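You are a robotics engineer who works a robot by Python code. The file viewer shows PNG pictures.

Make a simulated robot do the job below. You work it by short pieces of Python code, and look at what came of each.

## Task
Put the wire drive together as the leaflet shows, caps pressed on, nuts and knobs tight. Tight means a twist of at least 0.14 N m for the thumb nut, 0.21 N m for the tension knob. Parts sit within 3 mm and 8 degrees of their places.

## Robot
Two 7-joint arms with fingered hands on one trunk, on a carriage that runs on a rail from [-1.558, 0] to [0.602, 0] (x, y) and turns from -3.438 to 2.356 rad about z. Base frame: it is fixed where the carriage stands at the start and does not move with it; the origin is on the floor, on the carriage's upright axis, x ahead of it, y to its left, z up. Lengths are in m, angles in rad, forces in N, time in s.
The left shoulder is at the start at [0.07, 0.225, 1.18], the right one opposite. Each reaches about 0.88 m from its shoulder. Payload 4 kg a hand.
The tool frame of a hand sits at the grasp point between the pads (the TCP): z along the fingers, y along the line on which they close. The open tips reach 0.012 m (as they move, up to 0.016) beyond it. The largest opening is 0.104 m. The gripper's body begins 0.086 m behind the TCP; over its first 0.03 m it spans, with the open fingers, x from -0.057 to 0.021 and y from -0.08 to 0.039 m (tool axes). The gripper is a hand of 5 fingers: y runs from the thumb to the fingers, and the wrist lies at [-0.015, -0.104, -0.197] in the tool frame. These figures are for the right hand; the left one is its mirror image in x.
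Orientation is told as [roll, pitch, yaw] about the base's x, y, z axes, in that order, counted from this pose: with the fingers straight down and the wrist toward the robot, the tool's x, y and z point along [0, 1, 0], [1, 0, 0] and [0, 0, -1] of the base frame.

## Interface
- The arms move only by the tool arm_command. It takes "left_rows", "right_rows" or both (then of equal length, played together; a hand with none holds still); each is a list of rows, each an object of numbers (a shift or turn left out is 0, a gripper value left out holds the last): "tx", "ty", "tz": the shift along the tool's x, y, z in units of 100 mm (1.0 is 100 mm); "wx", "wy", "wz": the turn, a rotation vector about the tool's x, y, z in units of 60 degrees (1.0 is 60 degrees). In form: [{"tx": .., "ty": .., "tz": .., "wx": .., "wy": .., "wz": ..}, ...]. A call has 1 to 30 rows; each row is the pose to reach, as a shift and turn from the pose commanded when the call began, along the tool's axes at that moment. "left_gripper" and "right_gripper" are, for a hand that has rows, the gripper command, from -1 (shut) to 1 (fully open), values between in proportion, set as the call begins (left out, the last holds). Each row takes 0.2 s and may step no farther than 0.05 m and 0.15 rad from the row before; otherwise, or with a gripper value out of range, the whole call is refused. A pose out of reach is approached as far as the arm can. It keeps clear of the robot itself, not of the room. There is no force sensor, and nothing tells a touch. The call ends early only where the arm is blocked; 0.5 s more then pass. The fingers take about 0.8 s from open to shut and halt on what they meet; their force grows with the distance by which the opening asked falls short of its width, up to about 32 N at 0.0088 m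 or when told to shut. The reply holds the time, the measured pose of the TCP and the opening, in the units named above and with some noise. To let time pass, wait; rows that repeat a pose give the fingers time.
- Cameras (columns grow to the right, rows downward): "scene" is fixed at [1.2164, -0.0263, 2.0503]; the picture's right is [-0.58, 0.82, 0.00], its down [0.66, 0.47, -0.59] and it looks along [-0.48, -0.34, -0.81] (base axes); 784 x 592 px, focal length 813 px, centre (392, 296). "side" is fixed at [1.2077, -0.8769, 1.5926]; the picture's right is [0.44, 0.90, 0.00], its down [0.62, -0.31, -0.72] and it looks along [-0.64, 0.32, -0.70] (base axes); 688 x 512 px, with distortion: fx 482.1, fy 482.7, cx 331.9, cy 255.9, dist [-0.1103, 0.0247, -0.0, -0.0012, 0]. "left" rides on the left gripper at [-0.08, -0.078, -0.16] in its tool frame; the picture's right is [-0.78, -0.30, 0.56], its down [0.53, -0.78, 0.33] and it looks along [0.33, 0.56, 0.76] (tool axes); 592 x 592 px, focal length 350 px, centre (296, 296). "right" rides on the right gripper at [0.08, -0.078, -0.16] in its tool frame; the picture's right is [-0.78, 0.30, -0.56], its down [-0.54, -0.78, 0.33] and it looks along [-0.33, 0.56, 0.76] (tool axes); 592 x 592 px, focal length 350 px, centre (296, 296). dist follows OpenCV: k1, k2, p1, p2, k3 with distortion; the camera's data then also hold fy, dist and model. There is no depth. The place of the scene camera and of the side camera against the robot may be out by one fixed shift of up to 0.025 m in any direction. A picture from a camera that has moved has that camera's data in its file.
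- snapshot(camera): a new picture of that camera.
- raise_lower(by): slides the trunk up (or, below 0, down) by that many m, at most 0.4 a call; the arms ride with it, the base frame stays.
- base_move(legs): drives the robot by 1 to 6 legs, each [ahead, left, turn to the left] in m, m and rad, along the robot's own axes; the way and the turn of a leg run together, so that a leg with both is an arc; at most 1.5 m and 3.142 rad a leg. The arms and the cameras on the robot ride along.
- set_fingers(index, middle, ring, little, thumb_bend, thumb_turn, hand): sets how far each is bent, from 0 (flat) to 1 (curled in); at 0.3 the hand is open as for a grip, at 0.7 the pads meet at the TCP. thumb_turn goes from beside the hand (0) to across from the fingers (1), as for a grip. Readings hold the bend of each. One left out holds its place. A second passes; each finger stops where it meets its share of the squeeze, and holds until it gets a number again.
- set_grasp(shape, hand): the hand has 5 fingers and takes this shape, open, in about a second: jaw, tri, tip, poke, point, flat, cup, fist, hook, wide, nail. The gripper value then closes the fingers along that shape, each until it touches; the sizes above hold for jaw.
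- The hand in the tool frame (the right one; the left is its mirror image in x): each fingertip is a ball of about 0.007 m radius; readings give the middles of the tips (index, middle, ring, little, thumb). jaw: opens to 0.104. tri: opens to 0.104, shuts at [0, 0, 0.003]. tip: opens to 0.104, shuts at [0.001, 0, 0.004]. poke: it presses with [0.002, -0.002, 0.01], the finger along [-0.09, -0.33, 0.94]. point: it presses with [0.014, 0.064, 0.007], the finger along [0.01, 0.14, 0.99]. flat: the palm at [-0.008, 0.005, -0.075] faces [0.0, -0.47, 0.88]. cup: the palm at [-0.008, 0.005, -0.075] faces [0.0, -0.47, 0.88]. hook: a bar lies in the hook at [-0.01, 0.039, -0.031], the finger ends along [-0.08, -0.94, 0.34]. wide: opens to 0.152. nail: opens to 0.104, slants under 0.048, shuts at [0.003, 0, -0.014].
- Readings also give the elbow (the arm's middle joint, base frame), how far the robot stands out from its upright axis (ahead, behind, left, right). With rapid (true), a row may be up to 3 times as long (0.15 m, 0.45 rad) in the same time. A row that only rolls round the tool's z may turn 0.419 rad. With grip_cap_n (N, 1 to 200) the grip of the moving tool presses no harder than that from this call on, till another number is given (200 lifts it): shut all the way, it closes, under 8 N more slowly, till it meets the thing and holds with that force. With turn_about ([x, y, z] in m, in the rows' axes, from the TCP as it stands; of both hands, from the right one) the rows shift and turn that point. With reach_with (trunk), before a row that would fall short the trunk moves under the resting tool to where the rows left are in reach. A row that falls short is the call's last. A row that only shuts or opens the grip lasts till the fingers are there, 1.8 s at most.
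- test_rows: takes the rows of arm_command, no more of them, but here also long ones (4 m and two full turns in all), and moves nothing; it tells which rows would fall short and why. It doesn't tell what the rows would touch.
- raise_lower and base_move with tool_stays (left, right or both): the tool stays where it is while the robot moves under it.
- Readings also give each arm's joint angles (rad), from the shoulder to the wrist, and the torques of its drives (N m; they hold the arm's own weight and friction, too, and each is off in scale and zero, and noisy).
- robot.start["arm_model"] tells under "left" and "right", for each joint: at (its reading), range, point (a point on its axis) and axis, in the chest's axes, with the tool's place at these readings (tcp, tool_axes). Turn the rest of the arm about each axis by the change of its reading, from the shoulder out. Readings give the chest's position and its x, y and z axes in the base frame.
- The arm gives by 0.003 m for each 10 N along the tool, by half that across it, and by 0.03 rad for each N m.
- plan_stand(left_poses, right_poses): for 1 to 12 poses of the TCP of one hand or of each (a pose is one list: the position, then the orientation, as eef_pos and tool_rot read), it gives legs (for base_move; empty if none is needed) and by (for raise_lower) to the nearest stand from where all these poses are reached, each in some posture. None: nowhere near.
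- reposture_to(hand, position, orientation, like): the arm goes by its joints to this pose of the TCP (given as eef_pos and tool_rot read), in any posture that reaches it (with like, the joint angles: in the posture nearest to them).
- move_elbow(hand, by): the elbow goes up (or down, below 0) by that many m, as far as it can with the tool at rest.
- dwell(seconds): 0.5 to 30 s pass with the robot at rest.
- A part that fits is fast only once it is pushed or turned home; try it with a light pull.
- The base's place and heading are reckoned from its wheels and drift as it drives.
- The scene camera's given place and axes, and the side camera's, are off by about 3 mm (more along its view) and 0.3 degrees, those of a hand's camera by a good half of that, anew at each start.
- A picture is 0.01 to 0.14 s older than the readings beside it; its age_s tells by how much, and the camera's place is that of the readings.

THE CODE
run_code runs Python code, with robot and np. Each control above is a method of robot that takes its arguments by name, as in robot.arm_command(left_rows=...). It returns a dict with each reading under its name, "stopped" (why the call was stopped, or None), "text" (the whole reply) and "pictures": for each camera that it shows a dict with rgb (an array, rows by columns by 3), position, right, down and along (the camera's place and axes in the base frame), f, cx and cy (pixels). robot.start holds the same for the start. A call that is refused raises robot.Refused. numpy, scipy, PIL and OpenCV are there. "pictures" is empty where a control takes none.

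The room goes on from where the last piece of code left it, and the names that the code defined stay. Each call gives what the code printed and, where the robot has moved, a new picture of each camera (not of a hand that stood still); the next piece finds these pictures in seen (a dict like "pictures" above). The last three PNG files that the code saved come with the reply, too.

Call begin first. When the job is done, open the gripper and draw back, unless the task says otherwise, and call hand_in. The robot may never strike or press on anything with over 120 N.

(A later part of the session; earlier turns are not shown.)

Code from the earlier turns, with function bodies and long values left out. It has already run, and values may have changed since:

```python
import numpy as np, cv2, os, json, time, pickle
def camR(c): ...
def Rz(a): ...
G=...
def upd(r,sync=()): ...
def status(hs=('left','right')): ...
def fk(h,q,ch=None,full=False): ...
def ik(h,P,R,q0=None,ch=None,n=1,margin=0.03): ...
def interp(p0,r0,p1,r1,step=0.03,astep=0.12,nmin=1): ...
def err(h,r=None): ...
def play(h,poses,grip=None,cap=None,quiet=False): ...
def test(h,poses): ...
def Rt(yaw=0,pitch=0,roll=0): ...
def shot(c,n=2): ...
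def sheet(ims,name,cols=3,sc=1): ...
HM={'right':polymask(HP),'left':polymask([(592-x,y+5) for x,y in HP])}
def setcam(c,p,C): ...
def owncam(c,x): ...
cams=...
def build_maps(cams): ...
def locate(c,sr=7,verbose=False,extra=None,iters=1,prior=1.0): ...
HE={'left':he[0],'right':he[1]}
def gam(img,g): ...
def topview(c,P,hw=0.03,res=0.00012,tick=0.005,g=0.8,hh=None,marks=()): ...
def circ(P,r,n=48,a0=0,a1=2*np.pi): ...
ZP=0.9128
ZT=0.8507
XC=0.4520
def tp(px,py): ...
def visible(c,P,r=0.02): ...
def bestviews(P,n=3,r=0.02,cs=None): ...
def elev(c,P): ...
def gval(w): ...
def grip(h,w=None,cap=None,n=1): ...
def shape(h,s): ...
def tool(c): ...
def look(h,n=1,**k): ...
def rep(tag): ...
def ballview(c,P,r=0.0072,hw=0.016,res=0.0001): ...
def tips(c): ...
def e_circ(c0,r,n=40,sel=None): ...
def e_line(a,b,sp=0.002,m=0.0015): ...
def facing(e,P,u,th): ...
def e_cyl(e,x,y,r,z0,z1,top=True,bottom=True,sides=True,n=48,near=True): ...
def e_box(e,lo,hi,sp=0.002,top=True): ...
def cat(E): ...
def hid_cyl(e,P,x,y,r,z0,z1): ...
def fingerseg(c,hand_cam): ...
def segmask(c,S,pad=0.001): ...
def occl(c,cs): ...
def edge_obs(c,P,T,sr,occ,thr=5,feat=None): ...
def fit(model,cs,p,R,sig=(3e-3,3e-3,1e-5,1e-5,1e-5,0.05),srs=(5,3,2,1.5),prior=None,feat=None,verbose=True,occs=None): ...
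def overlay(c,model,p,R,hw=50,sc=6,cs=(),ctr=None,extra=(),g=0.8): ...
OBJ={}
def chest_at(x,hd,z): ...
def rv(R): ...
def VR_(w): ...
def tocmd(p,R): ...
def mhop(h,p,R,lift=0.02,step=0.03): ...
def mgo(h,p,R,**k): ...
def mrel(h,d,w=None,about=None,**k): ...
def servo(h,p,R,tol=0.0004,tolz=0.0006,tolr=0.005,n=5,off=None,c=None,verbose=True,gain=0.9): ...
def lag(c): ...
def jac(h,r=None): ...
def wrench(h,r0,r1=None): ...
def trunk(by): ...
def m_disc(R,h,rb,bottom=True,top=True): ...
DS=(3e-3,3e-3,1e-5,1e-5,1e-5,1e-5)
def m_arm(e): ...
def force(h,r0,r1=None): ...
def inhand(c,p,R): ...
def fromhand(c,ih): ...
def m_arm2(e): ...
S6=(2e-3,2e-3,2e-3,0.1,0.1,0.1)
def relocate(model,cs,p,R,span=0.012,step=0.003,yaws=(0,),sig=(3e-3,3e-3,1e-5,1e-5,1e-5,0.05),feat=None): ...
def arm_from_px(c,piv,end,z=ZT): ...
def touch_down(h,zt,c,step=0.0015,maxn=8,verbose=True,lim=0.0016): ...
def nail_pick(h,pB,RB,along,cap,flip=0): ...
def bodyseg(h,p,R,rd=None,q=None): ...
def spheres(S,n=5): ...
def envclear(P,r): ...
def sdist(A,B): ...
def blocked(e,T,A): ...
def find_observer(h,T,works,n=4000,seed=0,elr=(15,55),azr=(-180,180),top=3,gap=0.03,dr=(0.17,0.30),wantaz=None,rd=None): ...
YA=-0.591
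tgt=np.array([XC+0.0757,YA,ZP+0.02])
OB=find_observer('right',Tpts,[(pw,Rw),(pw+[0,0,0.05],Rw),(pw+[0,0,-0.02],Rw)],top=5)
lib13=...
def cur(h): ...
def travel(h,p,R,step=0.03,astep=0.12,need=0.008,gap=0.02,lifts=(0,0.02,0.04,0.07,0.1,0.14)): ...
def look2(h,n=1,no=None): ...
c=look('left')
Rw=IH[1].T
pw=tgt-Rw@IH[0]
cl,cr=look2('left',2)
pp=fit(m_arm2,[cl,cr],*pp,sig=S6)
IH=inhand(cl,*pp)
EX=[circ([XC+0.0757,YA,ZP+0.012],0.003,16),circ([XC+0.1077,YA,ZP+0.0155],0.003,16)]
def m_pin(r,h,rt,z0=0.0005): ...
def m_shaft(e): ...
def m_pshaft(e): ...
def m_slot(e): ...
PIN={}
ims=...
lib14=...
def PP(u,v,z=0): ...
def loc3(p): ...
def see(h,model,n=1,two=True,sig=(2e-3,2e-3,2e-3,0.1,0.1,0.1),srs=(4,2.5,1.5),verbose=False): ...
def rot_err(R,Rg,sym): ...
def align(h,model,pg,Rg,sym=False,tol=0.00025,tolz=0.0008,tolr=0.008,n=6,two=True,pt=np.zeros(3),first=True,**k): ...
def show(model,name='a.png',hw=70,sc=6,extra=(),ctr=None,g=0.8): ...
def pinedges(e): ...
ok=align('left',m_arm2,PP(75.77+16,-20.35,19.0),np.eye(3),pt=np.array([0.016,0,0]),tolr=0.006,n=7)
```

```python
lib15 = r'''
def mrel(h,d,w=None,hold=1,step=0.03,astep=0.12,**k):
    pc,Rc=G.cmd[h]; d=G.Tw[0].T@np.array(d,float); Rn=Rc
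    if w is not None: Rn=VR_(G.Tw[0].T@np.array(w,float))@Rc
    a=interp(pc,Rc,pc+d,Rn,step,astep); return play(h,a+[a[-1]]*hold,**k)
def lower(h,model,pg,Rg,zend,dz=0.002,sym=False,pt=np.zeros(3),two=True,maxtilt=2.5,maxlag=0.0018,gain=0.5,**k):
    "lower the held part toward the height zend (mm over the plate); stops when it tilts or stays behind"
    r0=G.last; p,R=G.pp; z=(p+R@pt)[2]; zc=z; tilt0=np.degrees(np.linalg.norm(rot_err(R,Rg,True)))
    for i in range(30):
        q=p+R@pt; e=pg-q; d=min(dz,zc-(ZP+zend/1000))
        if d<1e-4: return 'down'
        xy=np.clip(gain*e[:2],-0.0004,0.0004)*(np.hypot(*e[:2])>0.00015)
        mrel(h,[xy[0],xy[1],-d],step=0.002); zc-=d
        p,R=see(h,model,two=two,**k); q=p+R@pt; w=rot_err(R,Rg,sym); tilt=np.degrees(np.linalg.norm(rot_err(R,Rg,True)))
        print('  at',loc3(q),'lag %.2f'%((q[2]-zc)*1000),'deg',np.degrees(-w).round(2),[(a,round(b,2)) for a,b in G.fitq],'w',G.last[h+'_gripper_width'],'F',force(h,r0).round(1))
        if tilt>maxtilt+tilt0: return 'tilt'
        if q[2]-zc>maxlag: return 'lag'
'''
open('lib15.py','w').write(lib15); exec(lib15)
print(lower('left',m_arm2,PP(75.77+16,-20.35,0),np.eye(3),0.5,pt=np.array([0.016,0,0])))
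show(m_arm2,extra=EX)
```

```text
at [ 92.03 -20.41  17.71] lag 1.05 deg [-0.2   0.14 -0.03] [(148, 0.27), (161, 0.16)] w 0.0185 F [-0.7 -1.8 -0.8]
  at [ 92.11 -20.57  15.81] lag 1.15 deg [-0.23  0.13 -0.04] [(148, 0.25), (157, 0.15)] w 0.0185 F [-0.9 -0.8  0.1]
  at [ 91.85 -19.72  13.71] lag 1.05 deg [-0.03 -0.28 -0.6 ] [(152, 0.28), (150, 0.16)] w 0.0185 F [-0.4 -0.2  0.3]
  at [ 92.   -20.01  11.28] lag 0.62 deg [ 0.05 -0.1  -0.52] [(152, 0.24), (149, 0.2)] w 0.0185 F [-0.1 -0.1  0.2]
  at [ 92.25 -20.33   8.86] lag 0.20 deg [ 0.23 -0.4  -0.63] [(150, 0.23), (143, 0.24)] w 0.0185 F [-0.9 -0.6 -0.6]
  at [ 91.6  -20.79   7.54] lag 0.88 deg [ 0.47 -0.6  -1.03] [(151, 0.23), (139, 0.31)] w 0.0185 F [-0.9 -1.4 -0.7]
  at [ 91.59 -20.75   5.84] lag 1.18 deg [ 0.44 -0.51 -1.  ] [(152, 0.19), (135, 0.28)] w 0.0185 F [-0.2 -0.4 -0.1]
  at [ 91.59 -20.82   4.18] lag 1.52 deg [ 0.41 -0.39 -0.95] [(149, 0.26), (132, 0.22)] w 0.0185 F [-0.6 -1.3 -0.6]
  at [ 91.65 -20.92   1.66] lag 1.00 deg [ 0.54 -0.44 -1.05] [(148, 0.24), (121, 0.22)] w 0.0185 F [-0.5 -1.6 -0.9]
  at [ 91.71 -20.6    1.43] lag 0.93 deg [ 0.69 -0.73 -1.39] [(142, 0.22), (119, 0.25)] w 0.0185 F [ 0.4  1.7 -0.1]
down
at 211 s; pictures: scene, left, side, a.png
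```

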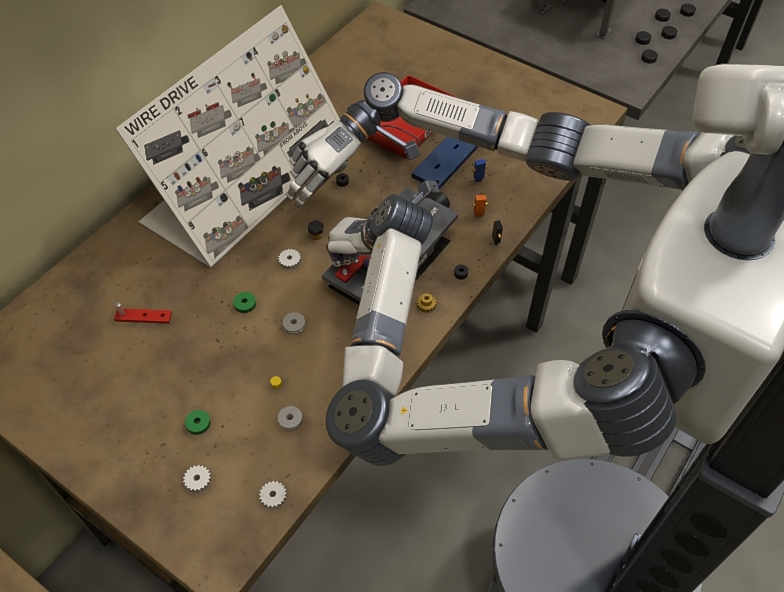

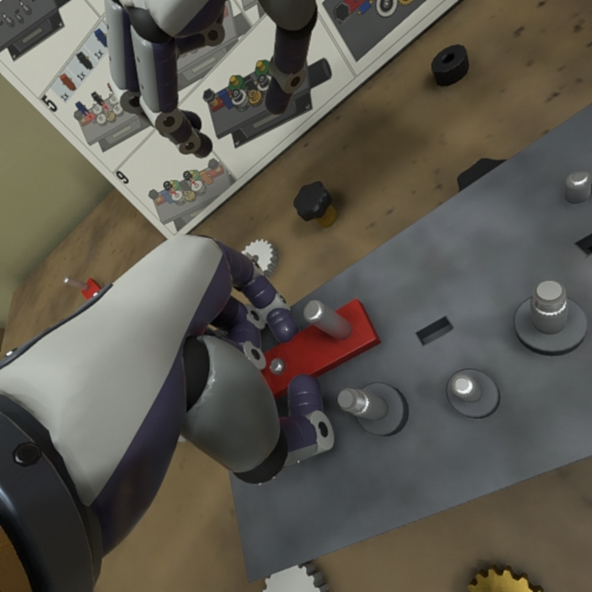

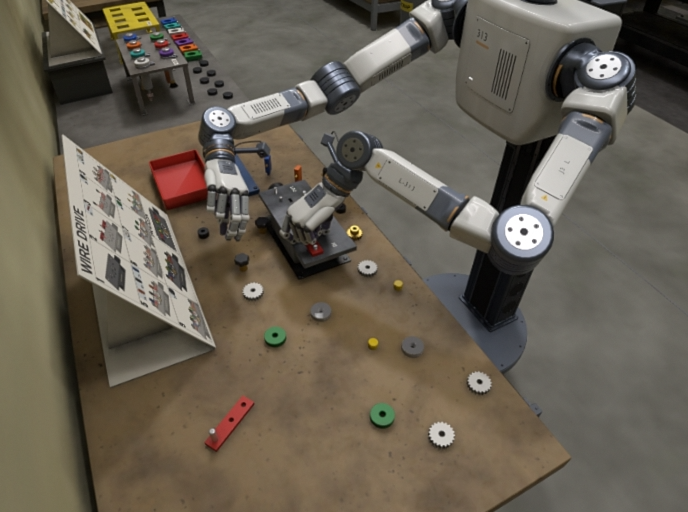

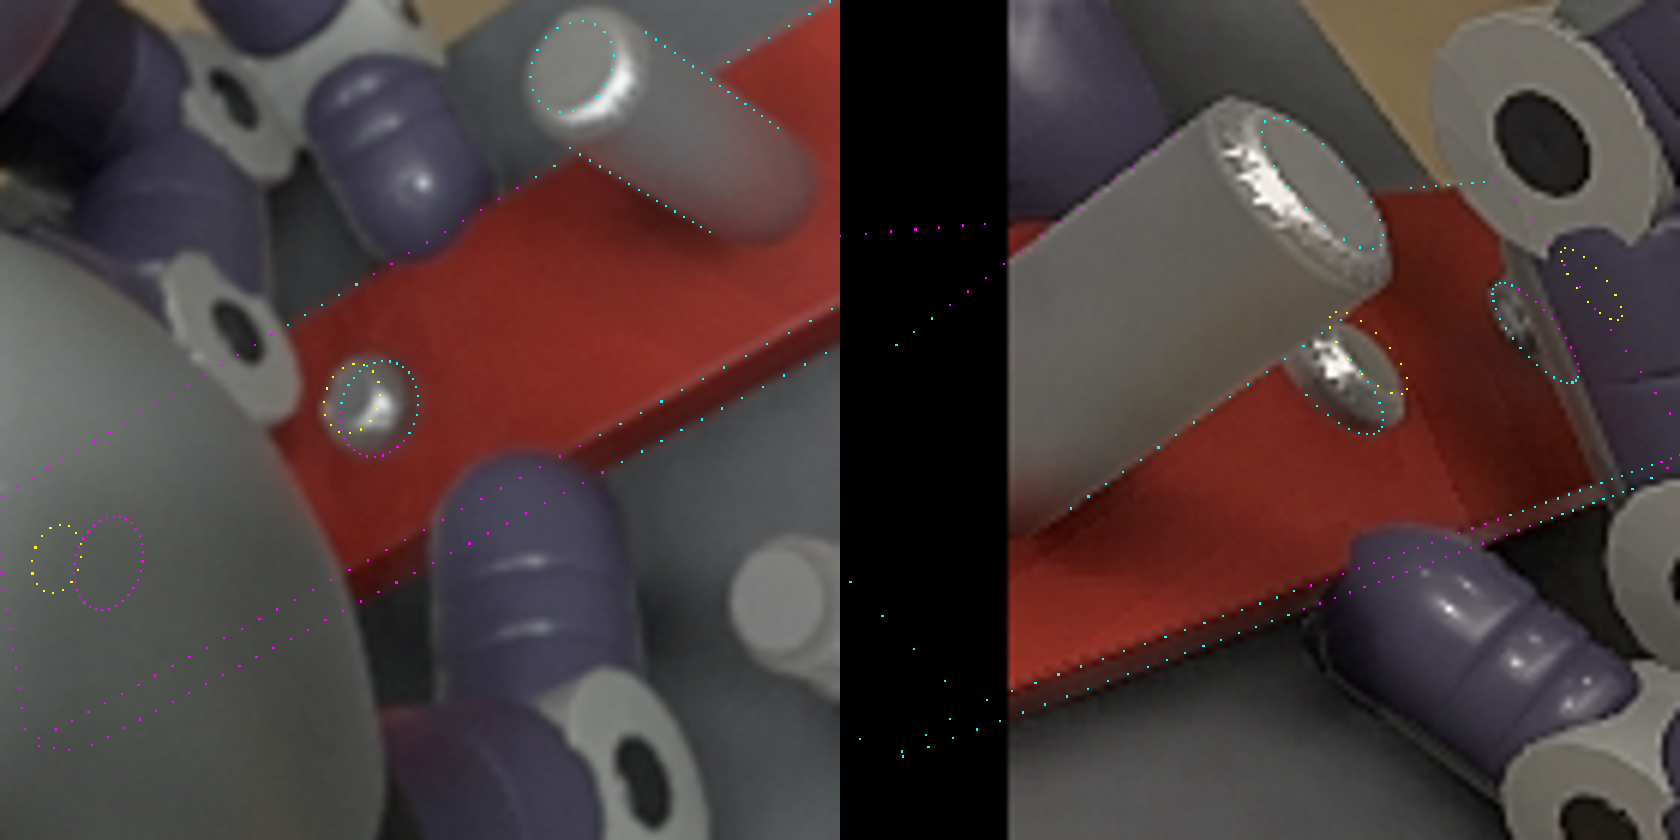

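```python
mrel('left',[0,-0.0004,-0.0005],w=[0,0,0.02]); pp=see('left',m_arm2,verbose=True); print(loc3(pp[0]))
grip('left',0.032)
mrel('left',[0,0,0.012],step=0.004); mrel('left',[0,0,0.04],step=0.01)
cs=look2('left',2); OBJ['armI']=fit(m_arm2,cs,PP(75.77,-20.35),np.eye(3),sig=S6); print(loc3(OBJ['armI'][0]))
G.cs=cs; G.pp=OBJ['armI']; show(m_arm2,hw=90,sc=5)
```

```text
fit p [ 0.5279 -0.5907  0.9133] rv deg [ 0.65 -0.15 -0.43] n/med [(143, 0.26), (119, 0.31)]
[ 75.88 -20.19   0.49]
fit p [ 0.5278 -0.5906  0.9133] rv deg [ 0.26 -0.08  0.39] n/med [(194, 0.3), (184, 0.22)]
[ 75.82 -20.06   0.47]
at 215 s; pictures: scene, left, side, a.png
```

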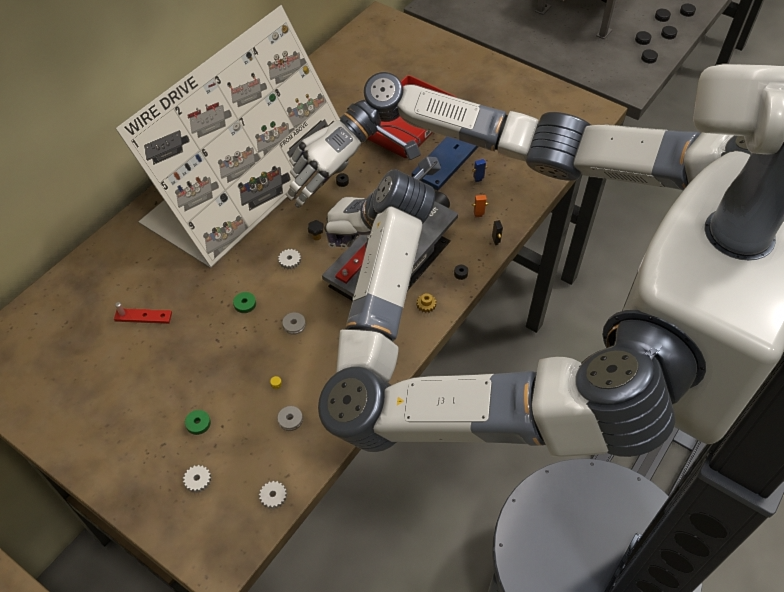

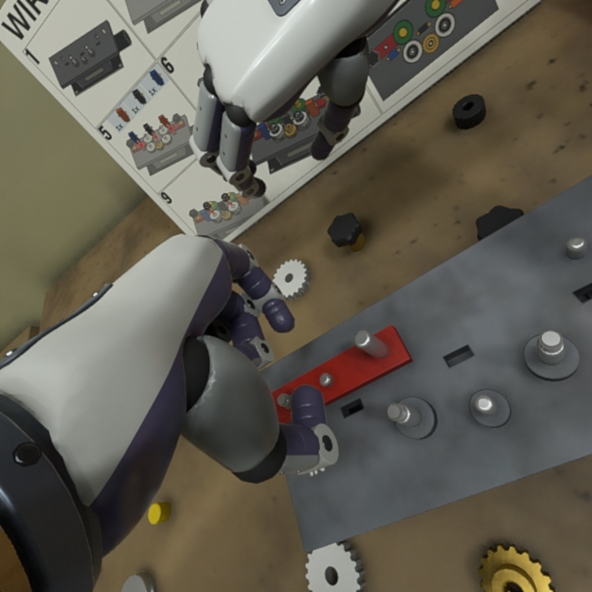

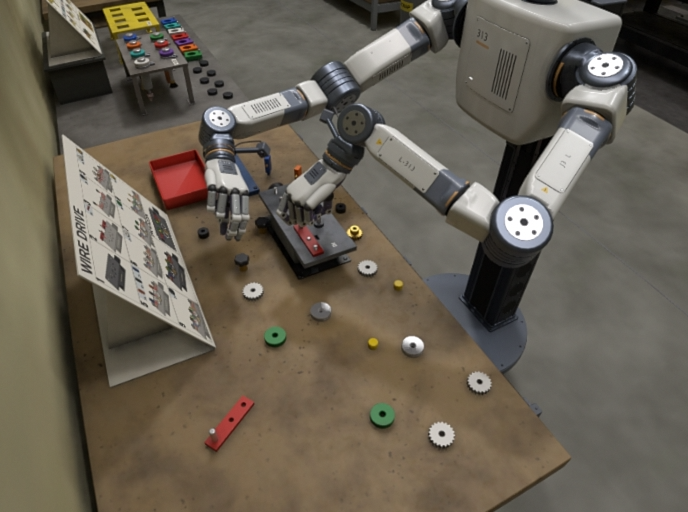

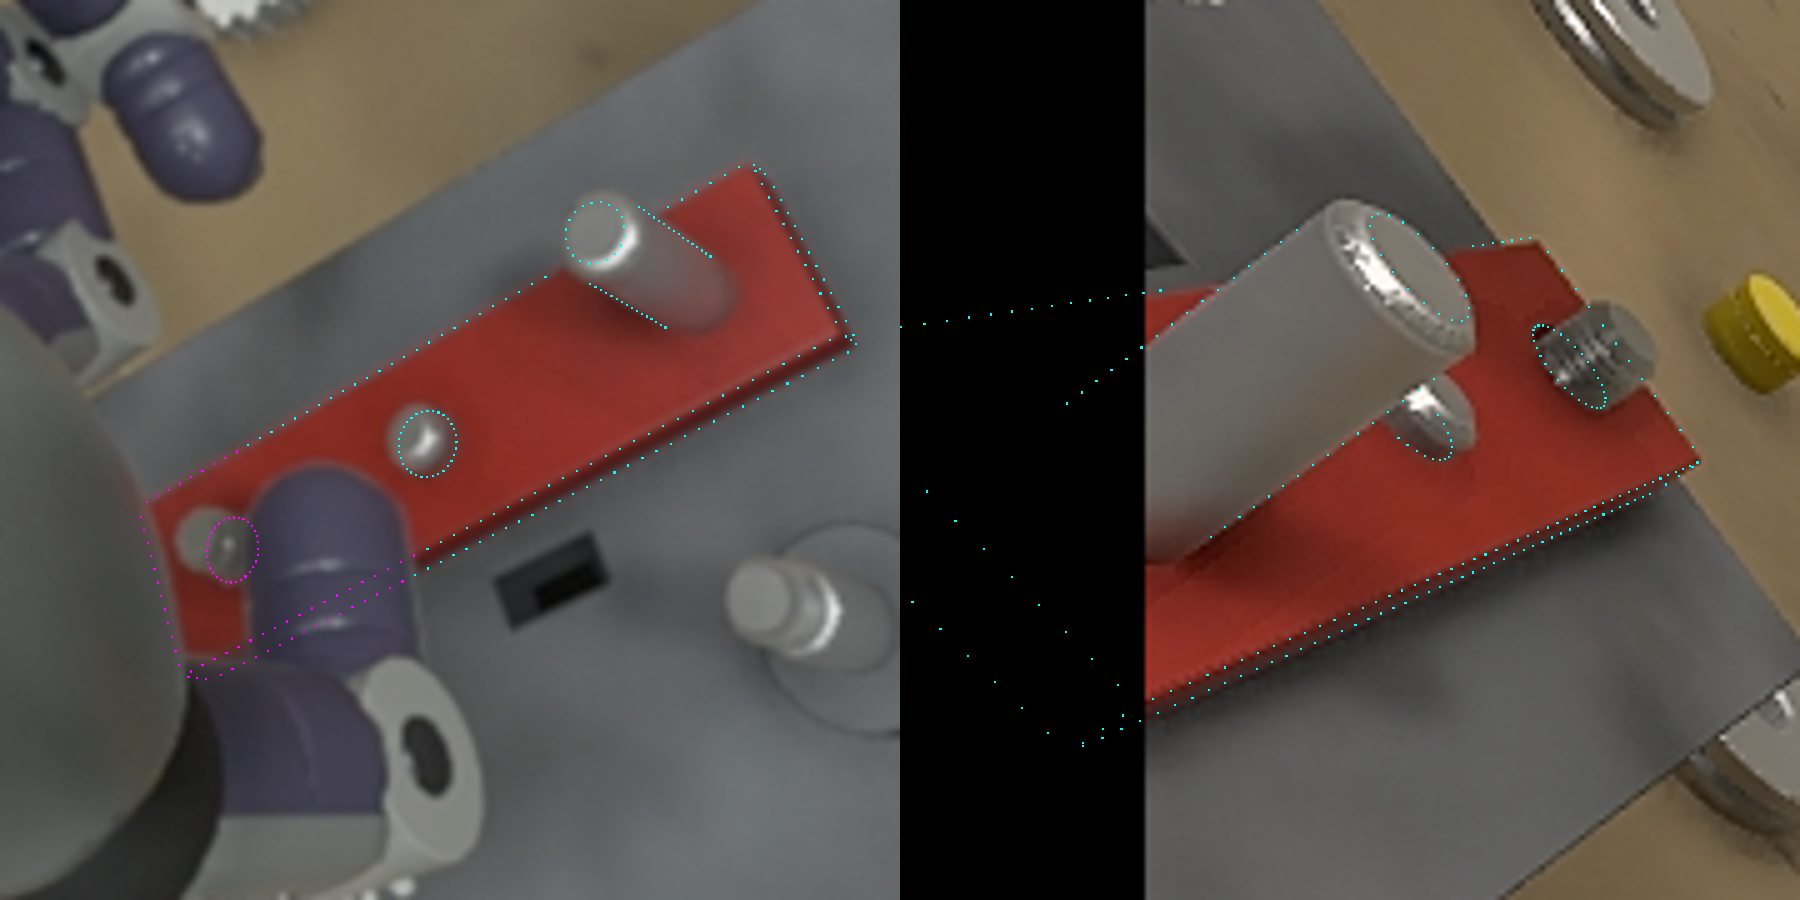

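```python
travel('left',[0.70,-0.55,1.08],Rt(0,0))
travel('right',[0.20,-0.45,1.10],Rt(0.3,0.1))
pA,RA=OBJ['armA']; yA=np.arctan2(RA[1,0],RA[0,0])-np.pi
OFFN=np.array([-0.0026,-0.0005,-0.0145]); Rg=Rt(yA,0,0.5); gp=pA+RA@[-0.010,0,0.008]; pick=gp-Rg@OFFN
Rp=Rt(0,0,0.5); plc=PP(-65.8,-20.5,8)-Rp@OFFN
for x,hd,z in [(0.47,-1.57,1.15),(0.47,-1.9,1.15),(0.47,-2.1,1.15),(0.47,-2.3,1.15),(0.47,-2.1,1.22),(0.40,-2.1,1.18),(0.55,-2.1,1.18)]:
    print(x,hd,z)
    for P_,R_ in((pick,Rg),(plc,Rp)):
        e,q=ik('left',P_,R_,ch=chest_at(x,hd,z))[0]; print('   ',round(e,3),q.round(2),fk('left',q,chest_at(x,hd,z),True)[2][3].round(2))
status()
```

```text
0.47 -1.57 1.15
    0.346 [ 1.34  0.27 -1.09  0.12  1.74 -0.69 -1.65] [ 0.77 -0.4   1.08]
    0.0 [ 1.32 -0.17 -1.42  1.19  0.48 -1.86  1.01] [ 0.62 -0.39  1.07]
0.47 -1.9 1.15
    0.0 [ 1.08  0.77 -0.55  0.5   1.33 -0.9  -1.47] [ 0.8  -0.43  1.05]
    0.0 [ 1.39  0.31 -1.52  1.57  0.7  -1.98  1.27] [ 0.63 -0.47  1.09]
0.47 -2.1 1.15
    0.0 [ 0.7   1.09 -0.35  0.76  1.46 -0.88 -1.36] [ 0.83 -0.43  1.04]
    0.0 [ 1.48  0.59 -1.64  1.77  0.85 -1.98  1.44] [ 0.63 -0.51  1.12]
0.47 -2.3 1.15
    0.0 [ 0.61  1.55 -1.07  0.85  2.5  -0.56 -1.62] [ 0.83 -0.45  1.13]
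    0.0 [ 1.55  0.89 -1.73  1.96  0.92 -1.98  1.56] [ 0.63 -0.54  1.14]
0.47 -2.1 1.22
    0.0 [ 0.7   0.97 -0.29  0.57  1.48 -0.81 -1.56] [ 0.8  -0.44  1.08]
    0.0 [ 1.2   0.57 -1.47  1.71  0.59 -1.98  1.37] [ 0.63 -0.5   1.11]
0.4 -2.1 1.18
    0.008 [ 1.06  0.99 -0.4   0.12  1.56 -0.94 -1.91] [ 0.71 -0.47  1.1 ]
    0.0 [ 1.31  0.8  -1.52  1.94  0.69 -1.98  1.38] [ 0.63 -0.5   1.11]
0.55 -2.1 1.18
    0.0 [ 0.65  1.01 -0.39  0.91  1.3  -0.8  -1.12] [ 0.89 -0.43  1.04]
    0.0 [ 1.37  0.35 -1.55  1.49  0.73 -1.98  1.38] [ 0.63 -0.5   1.11]
left pos [0.7012, -0.5487, 1.0792] rot [0.003, 0.007, -1.571] w 0.0317 nail q [1.143, 0.881, -0.848, 2.035, 0.946, -1.649, 0.876] elbow [0.9519, -0.2817, 1.1364]
right pos [0.199, -0.4512, 1.1013] rot [-0.007, -0.099, -1.27] w 0.0425 tri q [0.607, 1.185, -0.199, 2.356, 1.211, -1.487, 0.564] elbow [-0.0641, -0.1622, 1.1226]
t 220.4 base [0.4718, 0.0034, -1.559] chest [0.4709, -0.0006, 1.22]
at 220 s; pictures: scene, right, left, side
```

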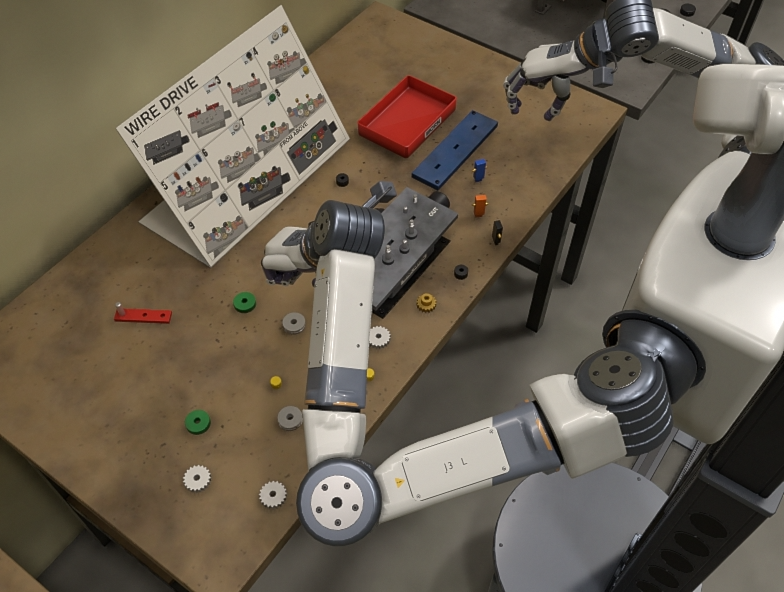

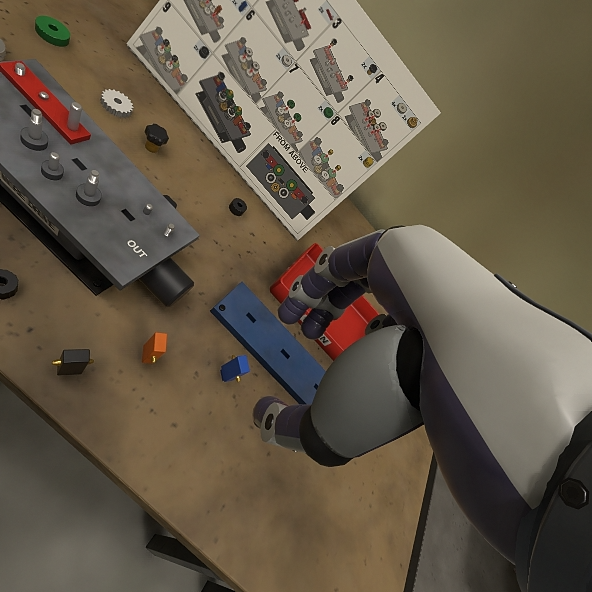

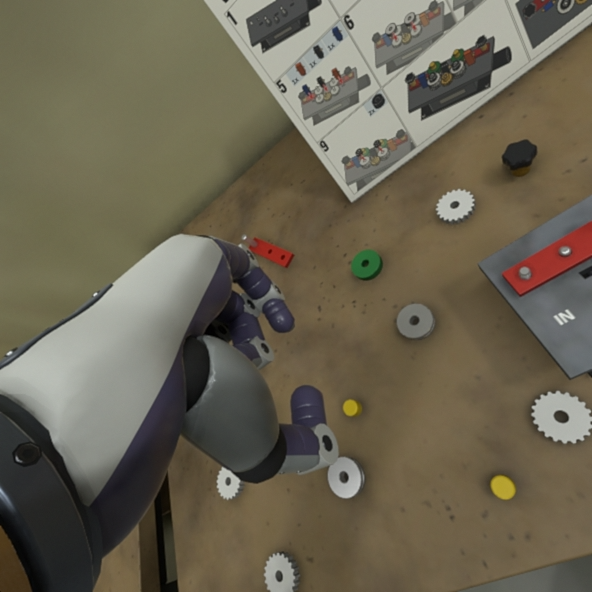

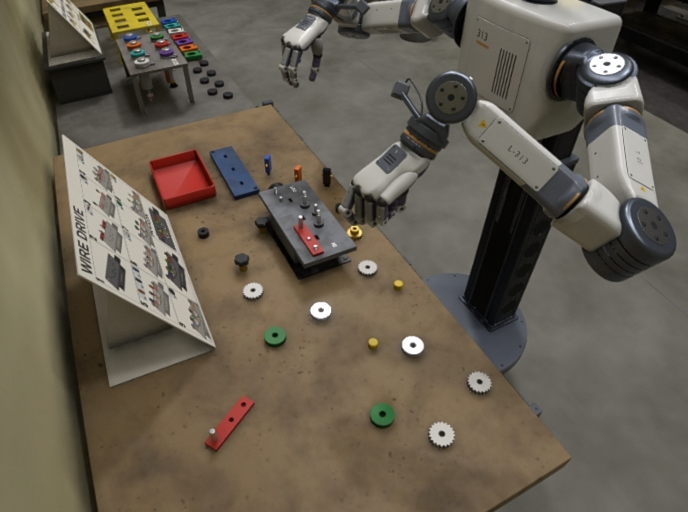

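```python
lib16 = r'''
def rebase(hs=('left','right'),n=1):
    A=[];B=[];W=[]
    for h in hs:
        c=locate(shot(h,1),sr=18,iters=2,prior=8.0,verbose=True)
        if c['n']<25: continue
        r=owncam(setcam(c,*c['raw']),HE[h]); A.append(tool(r)[0]);B.append(tool(c)[0]);W.append(rv(camR(c)@camR(r).T)[2])
    A=np.array(A);B=np.array(B); R=Rz(np.mean(W)); t=B.mean(0)-R@A.mean(0); t[2]=0; G.Tw=(R,t)
    print('Tw yaw mrad %.1f'%(np.mean(W)*1000),'shift at hands',((B-A)*1000).round(1))
def base(legs):
    upd(robot.base_move(legs=legs),('left','right')); print(G.last['robot x, y, heading'],G.last['chest position'])
'''
open('lib16.py','w').write(lib16); exec(lib16)
base([[0,0.10,0],[0,0,-0.55]]); trunk(-0.04); rebase(('left',)); status()
```

```text
[0.5685, -0.0054, -2.105] [0.572, -0.0006, 1.2202]
locate left {'table': 142, 'plate': 56, 'leaf': 106} med 0.134 inl 286 dx mm [ 0.8  0.1  0.3 -0.6 -0.1 -0.6]
Tw yaw mrad -0.6 shift at hands [[0.8 0.  0.3]]
left pos [0.4856, -0.5873, 1.04] rot [0.005, 0.005, -2.114] w 0.0317 nail q [1.143, 0.881, -0.846, 2.035, 0.948, -1.651, 0.876] elbow [0.8413, -0.4863, 1.0999]
right pos [0.1067, -0.2461, 1.0621] rot [-0.005, -0.102, -1.813] w 0.0425 tri q [0.607, 1.185, -0.197, 2.356, 1.211, -1.489, 0.564] elbow [0.0277, 0.1355, 1.0828]
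t 224.8 base [0.5686, -0.0054, -2.106] chest [0.5714, -0.0004, 1.18]
at 225 s; pictures: scene, right, left, side
```

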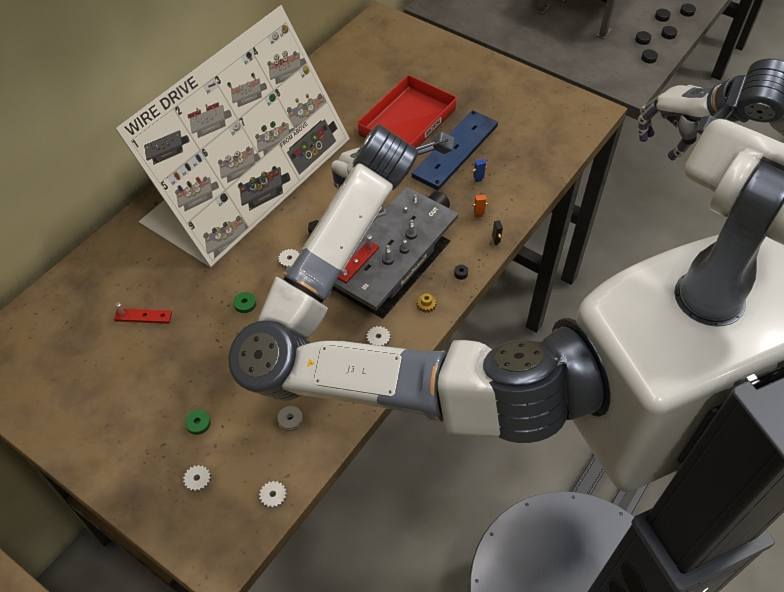

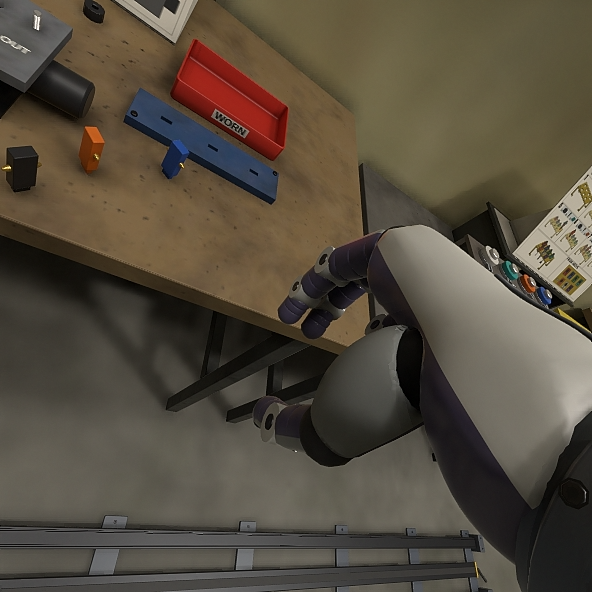

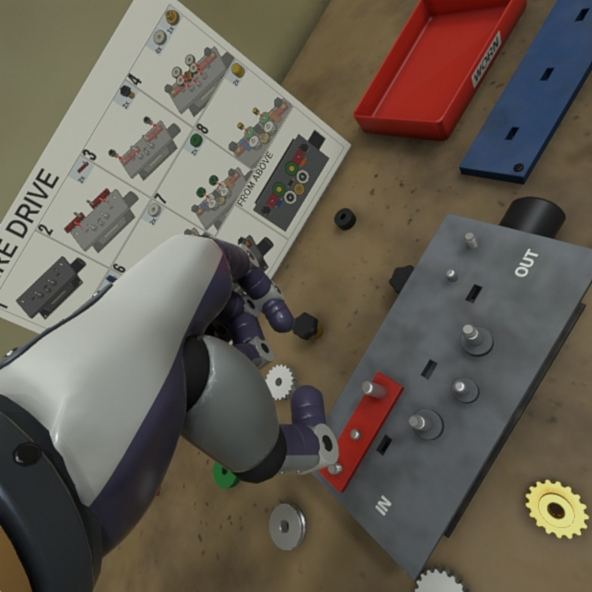

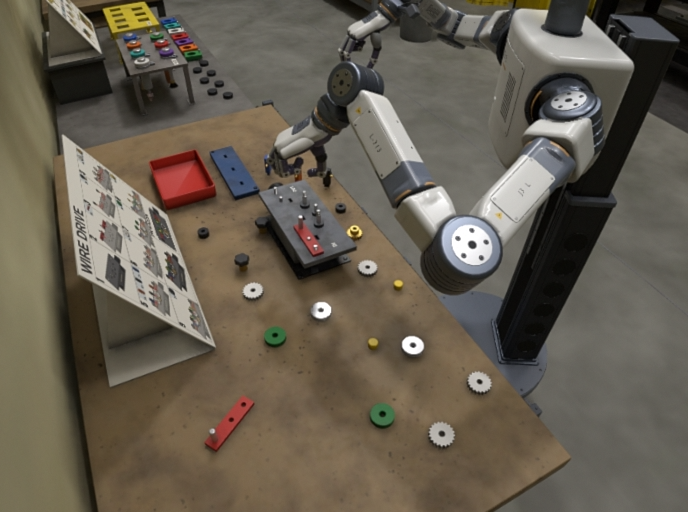

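```python
grip('left',0.035)
travel('left',[0.78,-0.72,0.98],Rt(-0.8,0,0.3),step=0.025)
c=look('left'); fit(m_arm2,[c],pA,RA)
travel('left',pick+[0,0,0.075],Rg,step=0.015)
c=look('left',2,verbose=True); pp=fit(m_arm2,[c],pA,RA); status(('left',))
overlay(c,m_arm2,*pp,hw=100,sc=5).save('a.png')
```

```text
fit p [ 0.802  -0.855   0.8507] rv deg [ -0.     0.   122.72] n/med [(233, 0.19)]
locate left {'table': 81, 'leaf': 0} med 0.219 inl 71 dx mm [-2.7  0.9  1.8  0.1  1.1 -0.6]
fit p [ 0.8019 -0.855   0.8507] rv deg [ -0.     0.   122.73] n/med [(288, 0.16)]
left pos [0.8108, -0.8728, 0.9209] rot [0.501, -0.002, -2.568] w 0.0342 nail q [0.937, 1.187, -0.834, 1.052, 1.424, -0.789, -0.902] elbow [0.9356, -0.4379, 1.1027]
t 231.8 base [0.5686, -0.0054, -2.106] chest [0.5712, 0.0003, 1.1767]
at 232 s; pictures: scene, left, side, a.png
```

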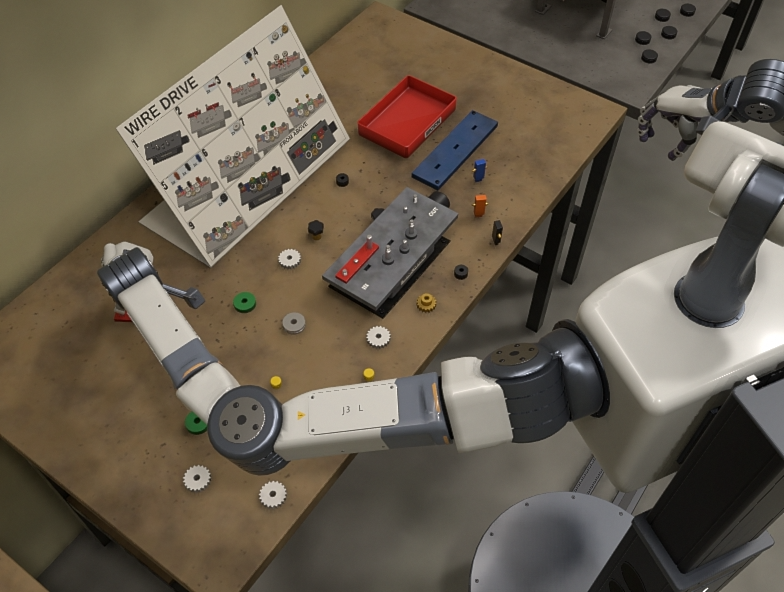

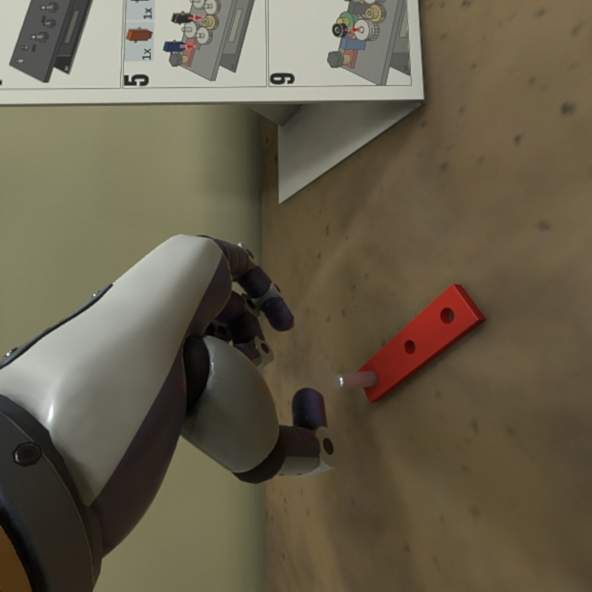

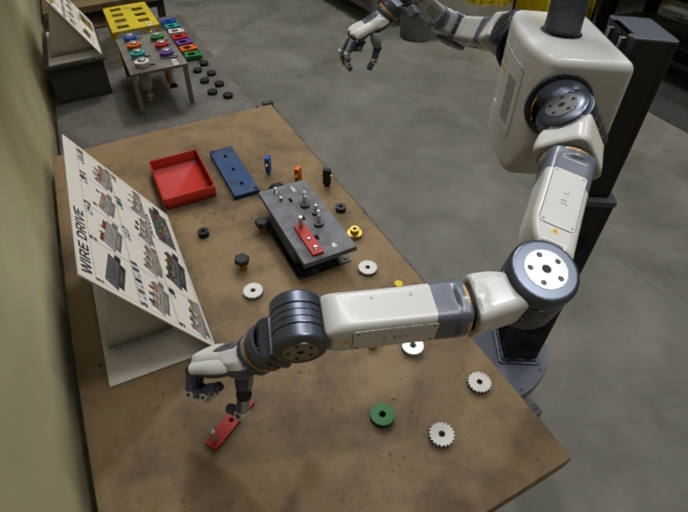

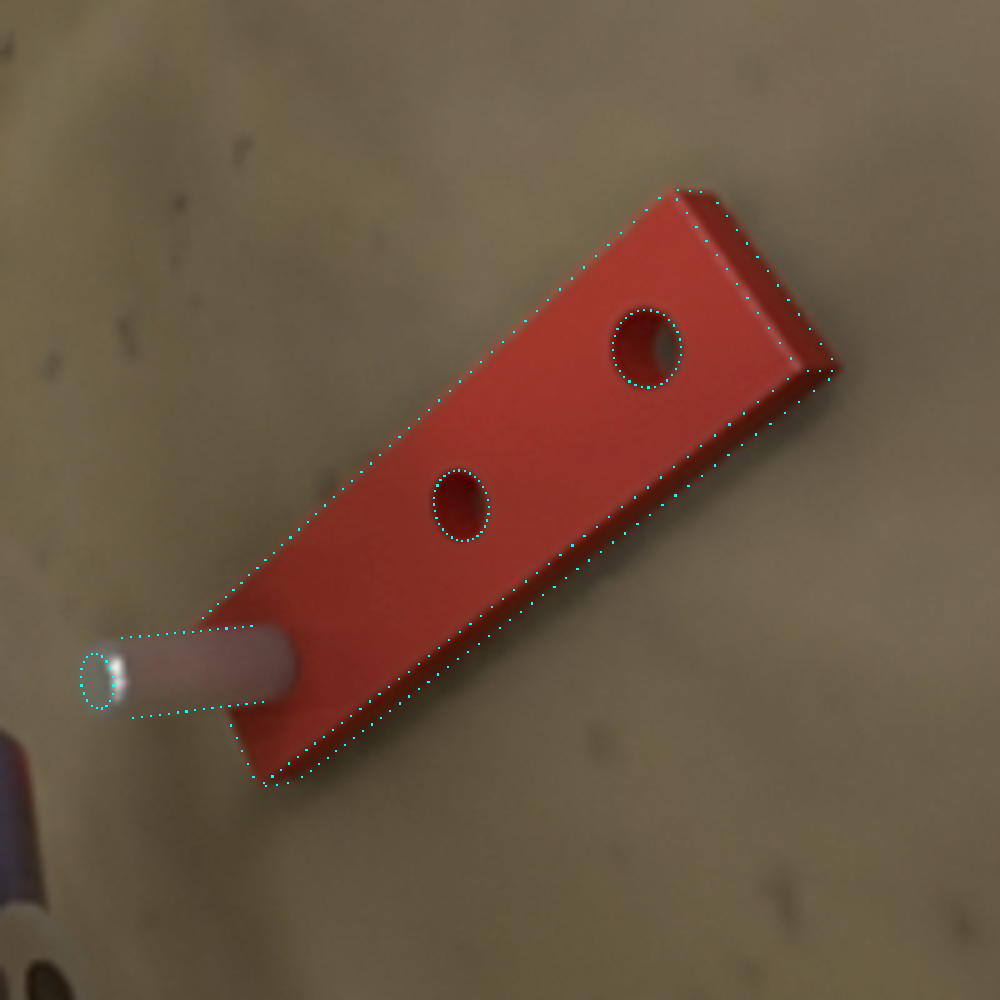

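```python
pA,RA=pp; gp=pA+RA@[-0.010,0,0.008]
mrel('left',[0,0,-0.055],step=0.01)
c=servo('left',gp+[0,0,0.010],Rg,tol=0.0006,tolz=0.001,tolr=0.012,n=4,off=OFFN)
pp=fit(m_arm2,[c],pA,RA); ims=[overlay(c,m_arm2,*pp,hw=100,sc=4)]
if np.linalg.norm(pp[0]-pA)<0.002:
    mrel('left',[0,0,-0.004],step=0.004); c=look('left')
    c=touch_down('left',(gp-Rg@OFFN)[2]-0.002,c,step=0.0012,lim=0.0011)
    pt,R_=tool(c); print('pinch centre',(pt+R_@OFFN-[*gp[:2],ZT])*1000, (tips(c)[[0,4]]-[*gp[:2],ZT])*1000)
    ims+=[overlay(c,m_arm2,*pp,hw=100,sc=4)]
sheet(ims,'a.png')
```

```text
servo left it 2 err mm [0.54 0.04 0.02] mrad [-1.8 -0.8  1.9]
fit p [ 0.8018 -0.8555  0.8507] rv deg [ -0.     0.   122.61] n/med [(208, 0.3)]
  z 1.78 lag 0.42 [-0.3 -0.4 -0.5]
  z 0.34 lag 0.19 [-0.4 -0.5 -0.6]
  z -1.06 lag -0.01 [-0.2  0.2 -0.1]
  z -1.94 lag 0.30 [-0.4 -0.2 -1.5]
  z -2.96 lag 0.49 [ 0.2  2.2 -1. ]
  z -3.02 lag 1.62 [-0.1  1.1 -3.5]
pinch centre [0.7817 0.7789 8.4386] [[-20.1163 -13.497    8.1477]
 [ 22.567   12.5807   9.6791]]
at 239 s; pictures: scene, left, side, a.png
```

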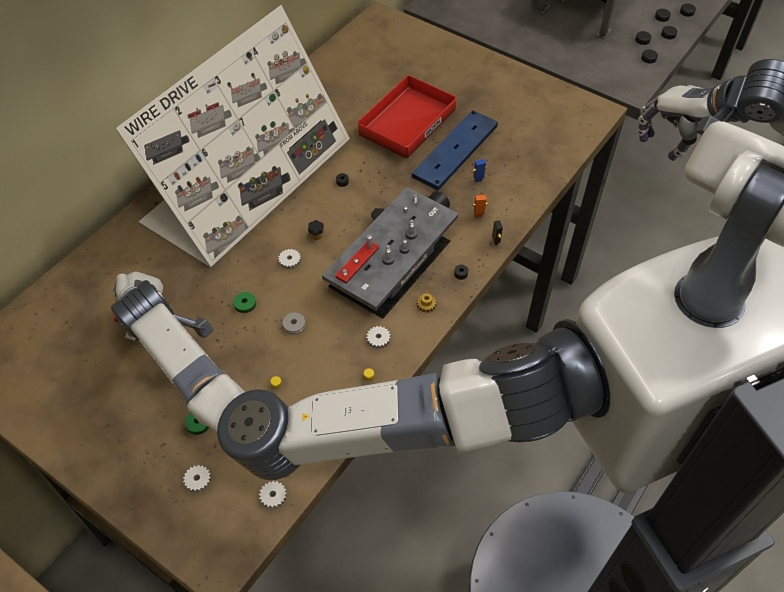

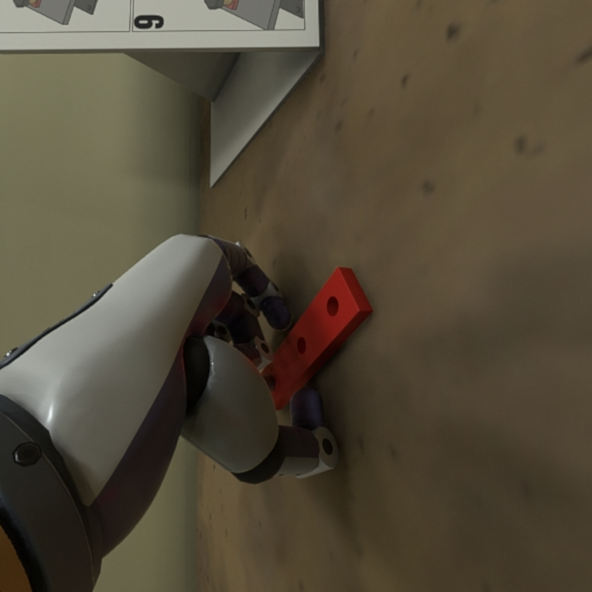

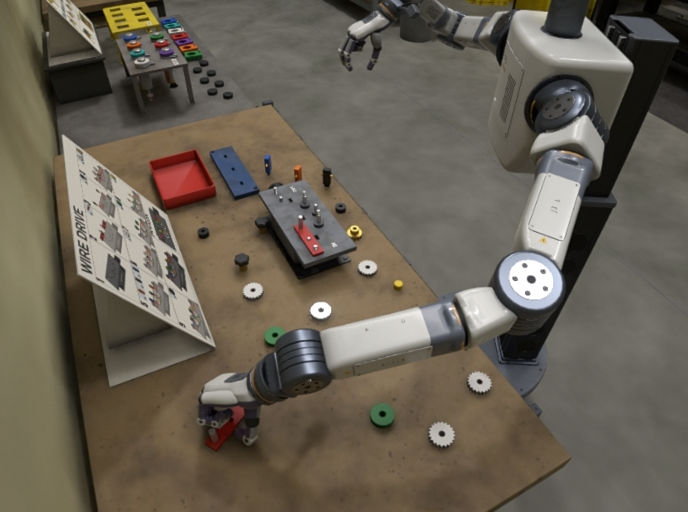

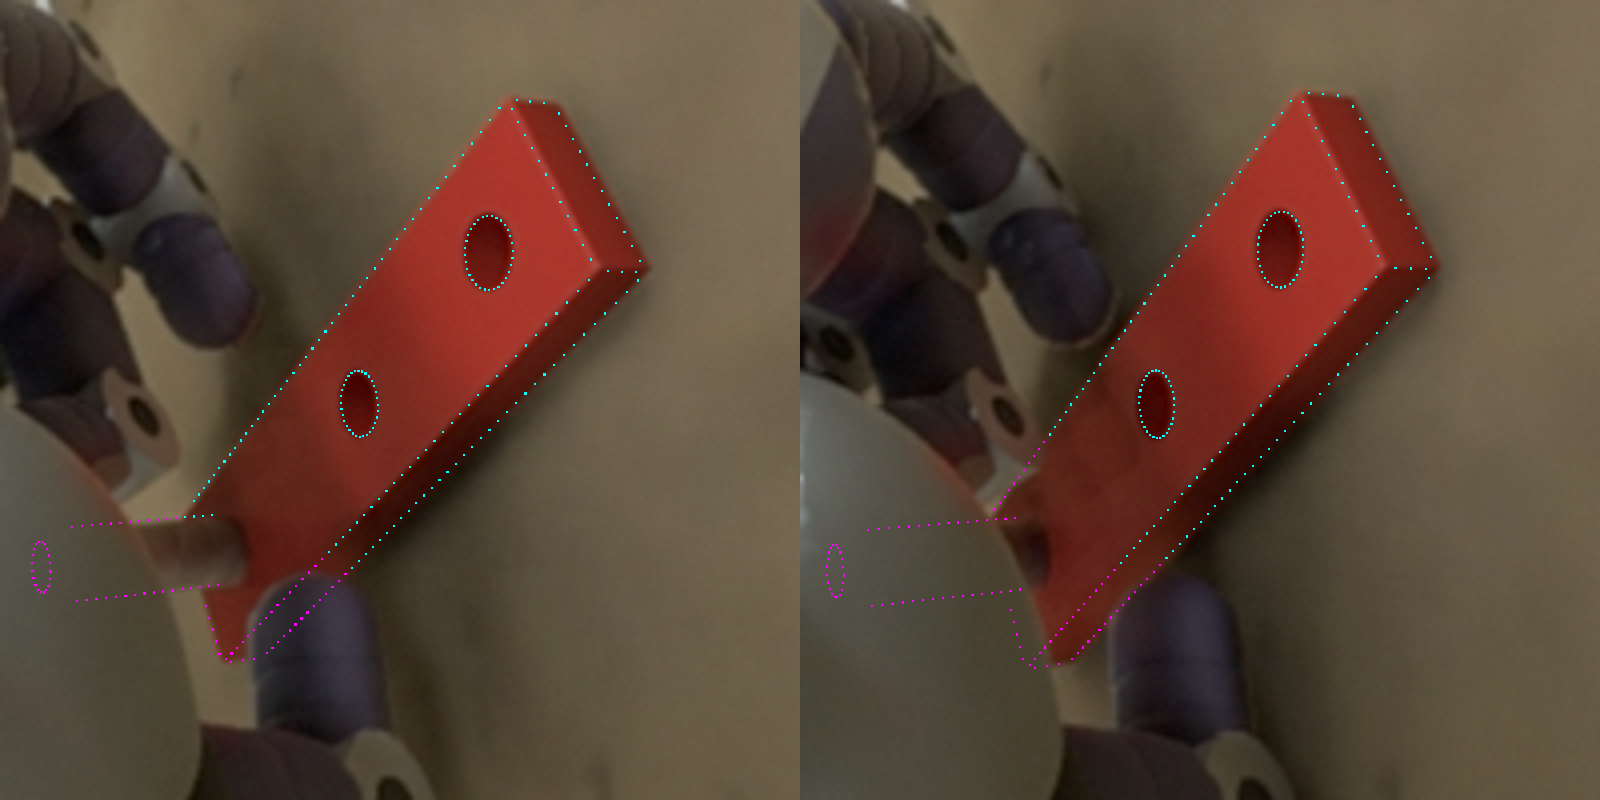

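```python
mrel('left',[0,0,-0.0007])
grip('left',None,cap=5); c=look('left'); print(G.last['left_gripper_width'],(tips(c)[[0,4]]-[*gp[:2],ZT])*1000)
pp=fit(m_arm2,[c],pA,RA,sig=S6); G.IH=inhand(c,*pp)
mrel('left',[0,0,0.009],step=0.003); pp=see('left',m_arm2,two=False,srs=(8,5,3,2,1.5),verbose=True); print(G.last['left_gripper_width'])
show(m_arm2,hw=100,sc=5)
```

```text
0.0251 [[-16.1633  -9.4179   8.9261]
 [ 15.8294  10.9139   9.519 ]]
fit p [ 0.8017 -0.8538  0.8523] rv deg [ -0.46   0.61 122.94] n/med [(162, 0.13)]
fit p [ 0.8037 -0.8543  0.855 ] rv deg [-13.2   -1.19 119.72] n/med [(85, 0.22)]
0.0196
at 242 s; pictures: scene, left, side, a.png
```

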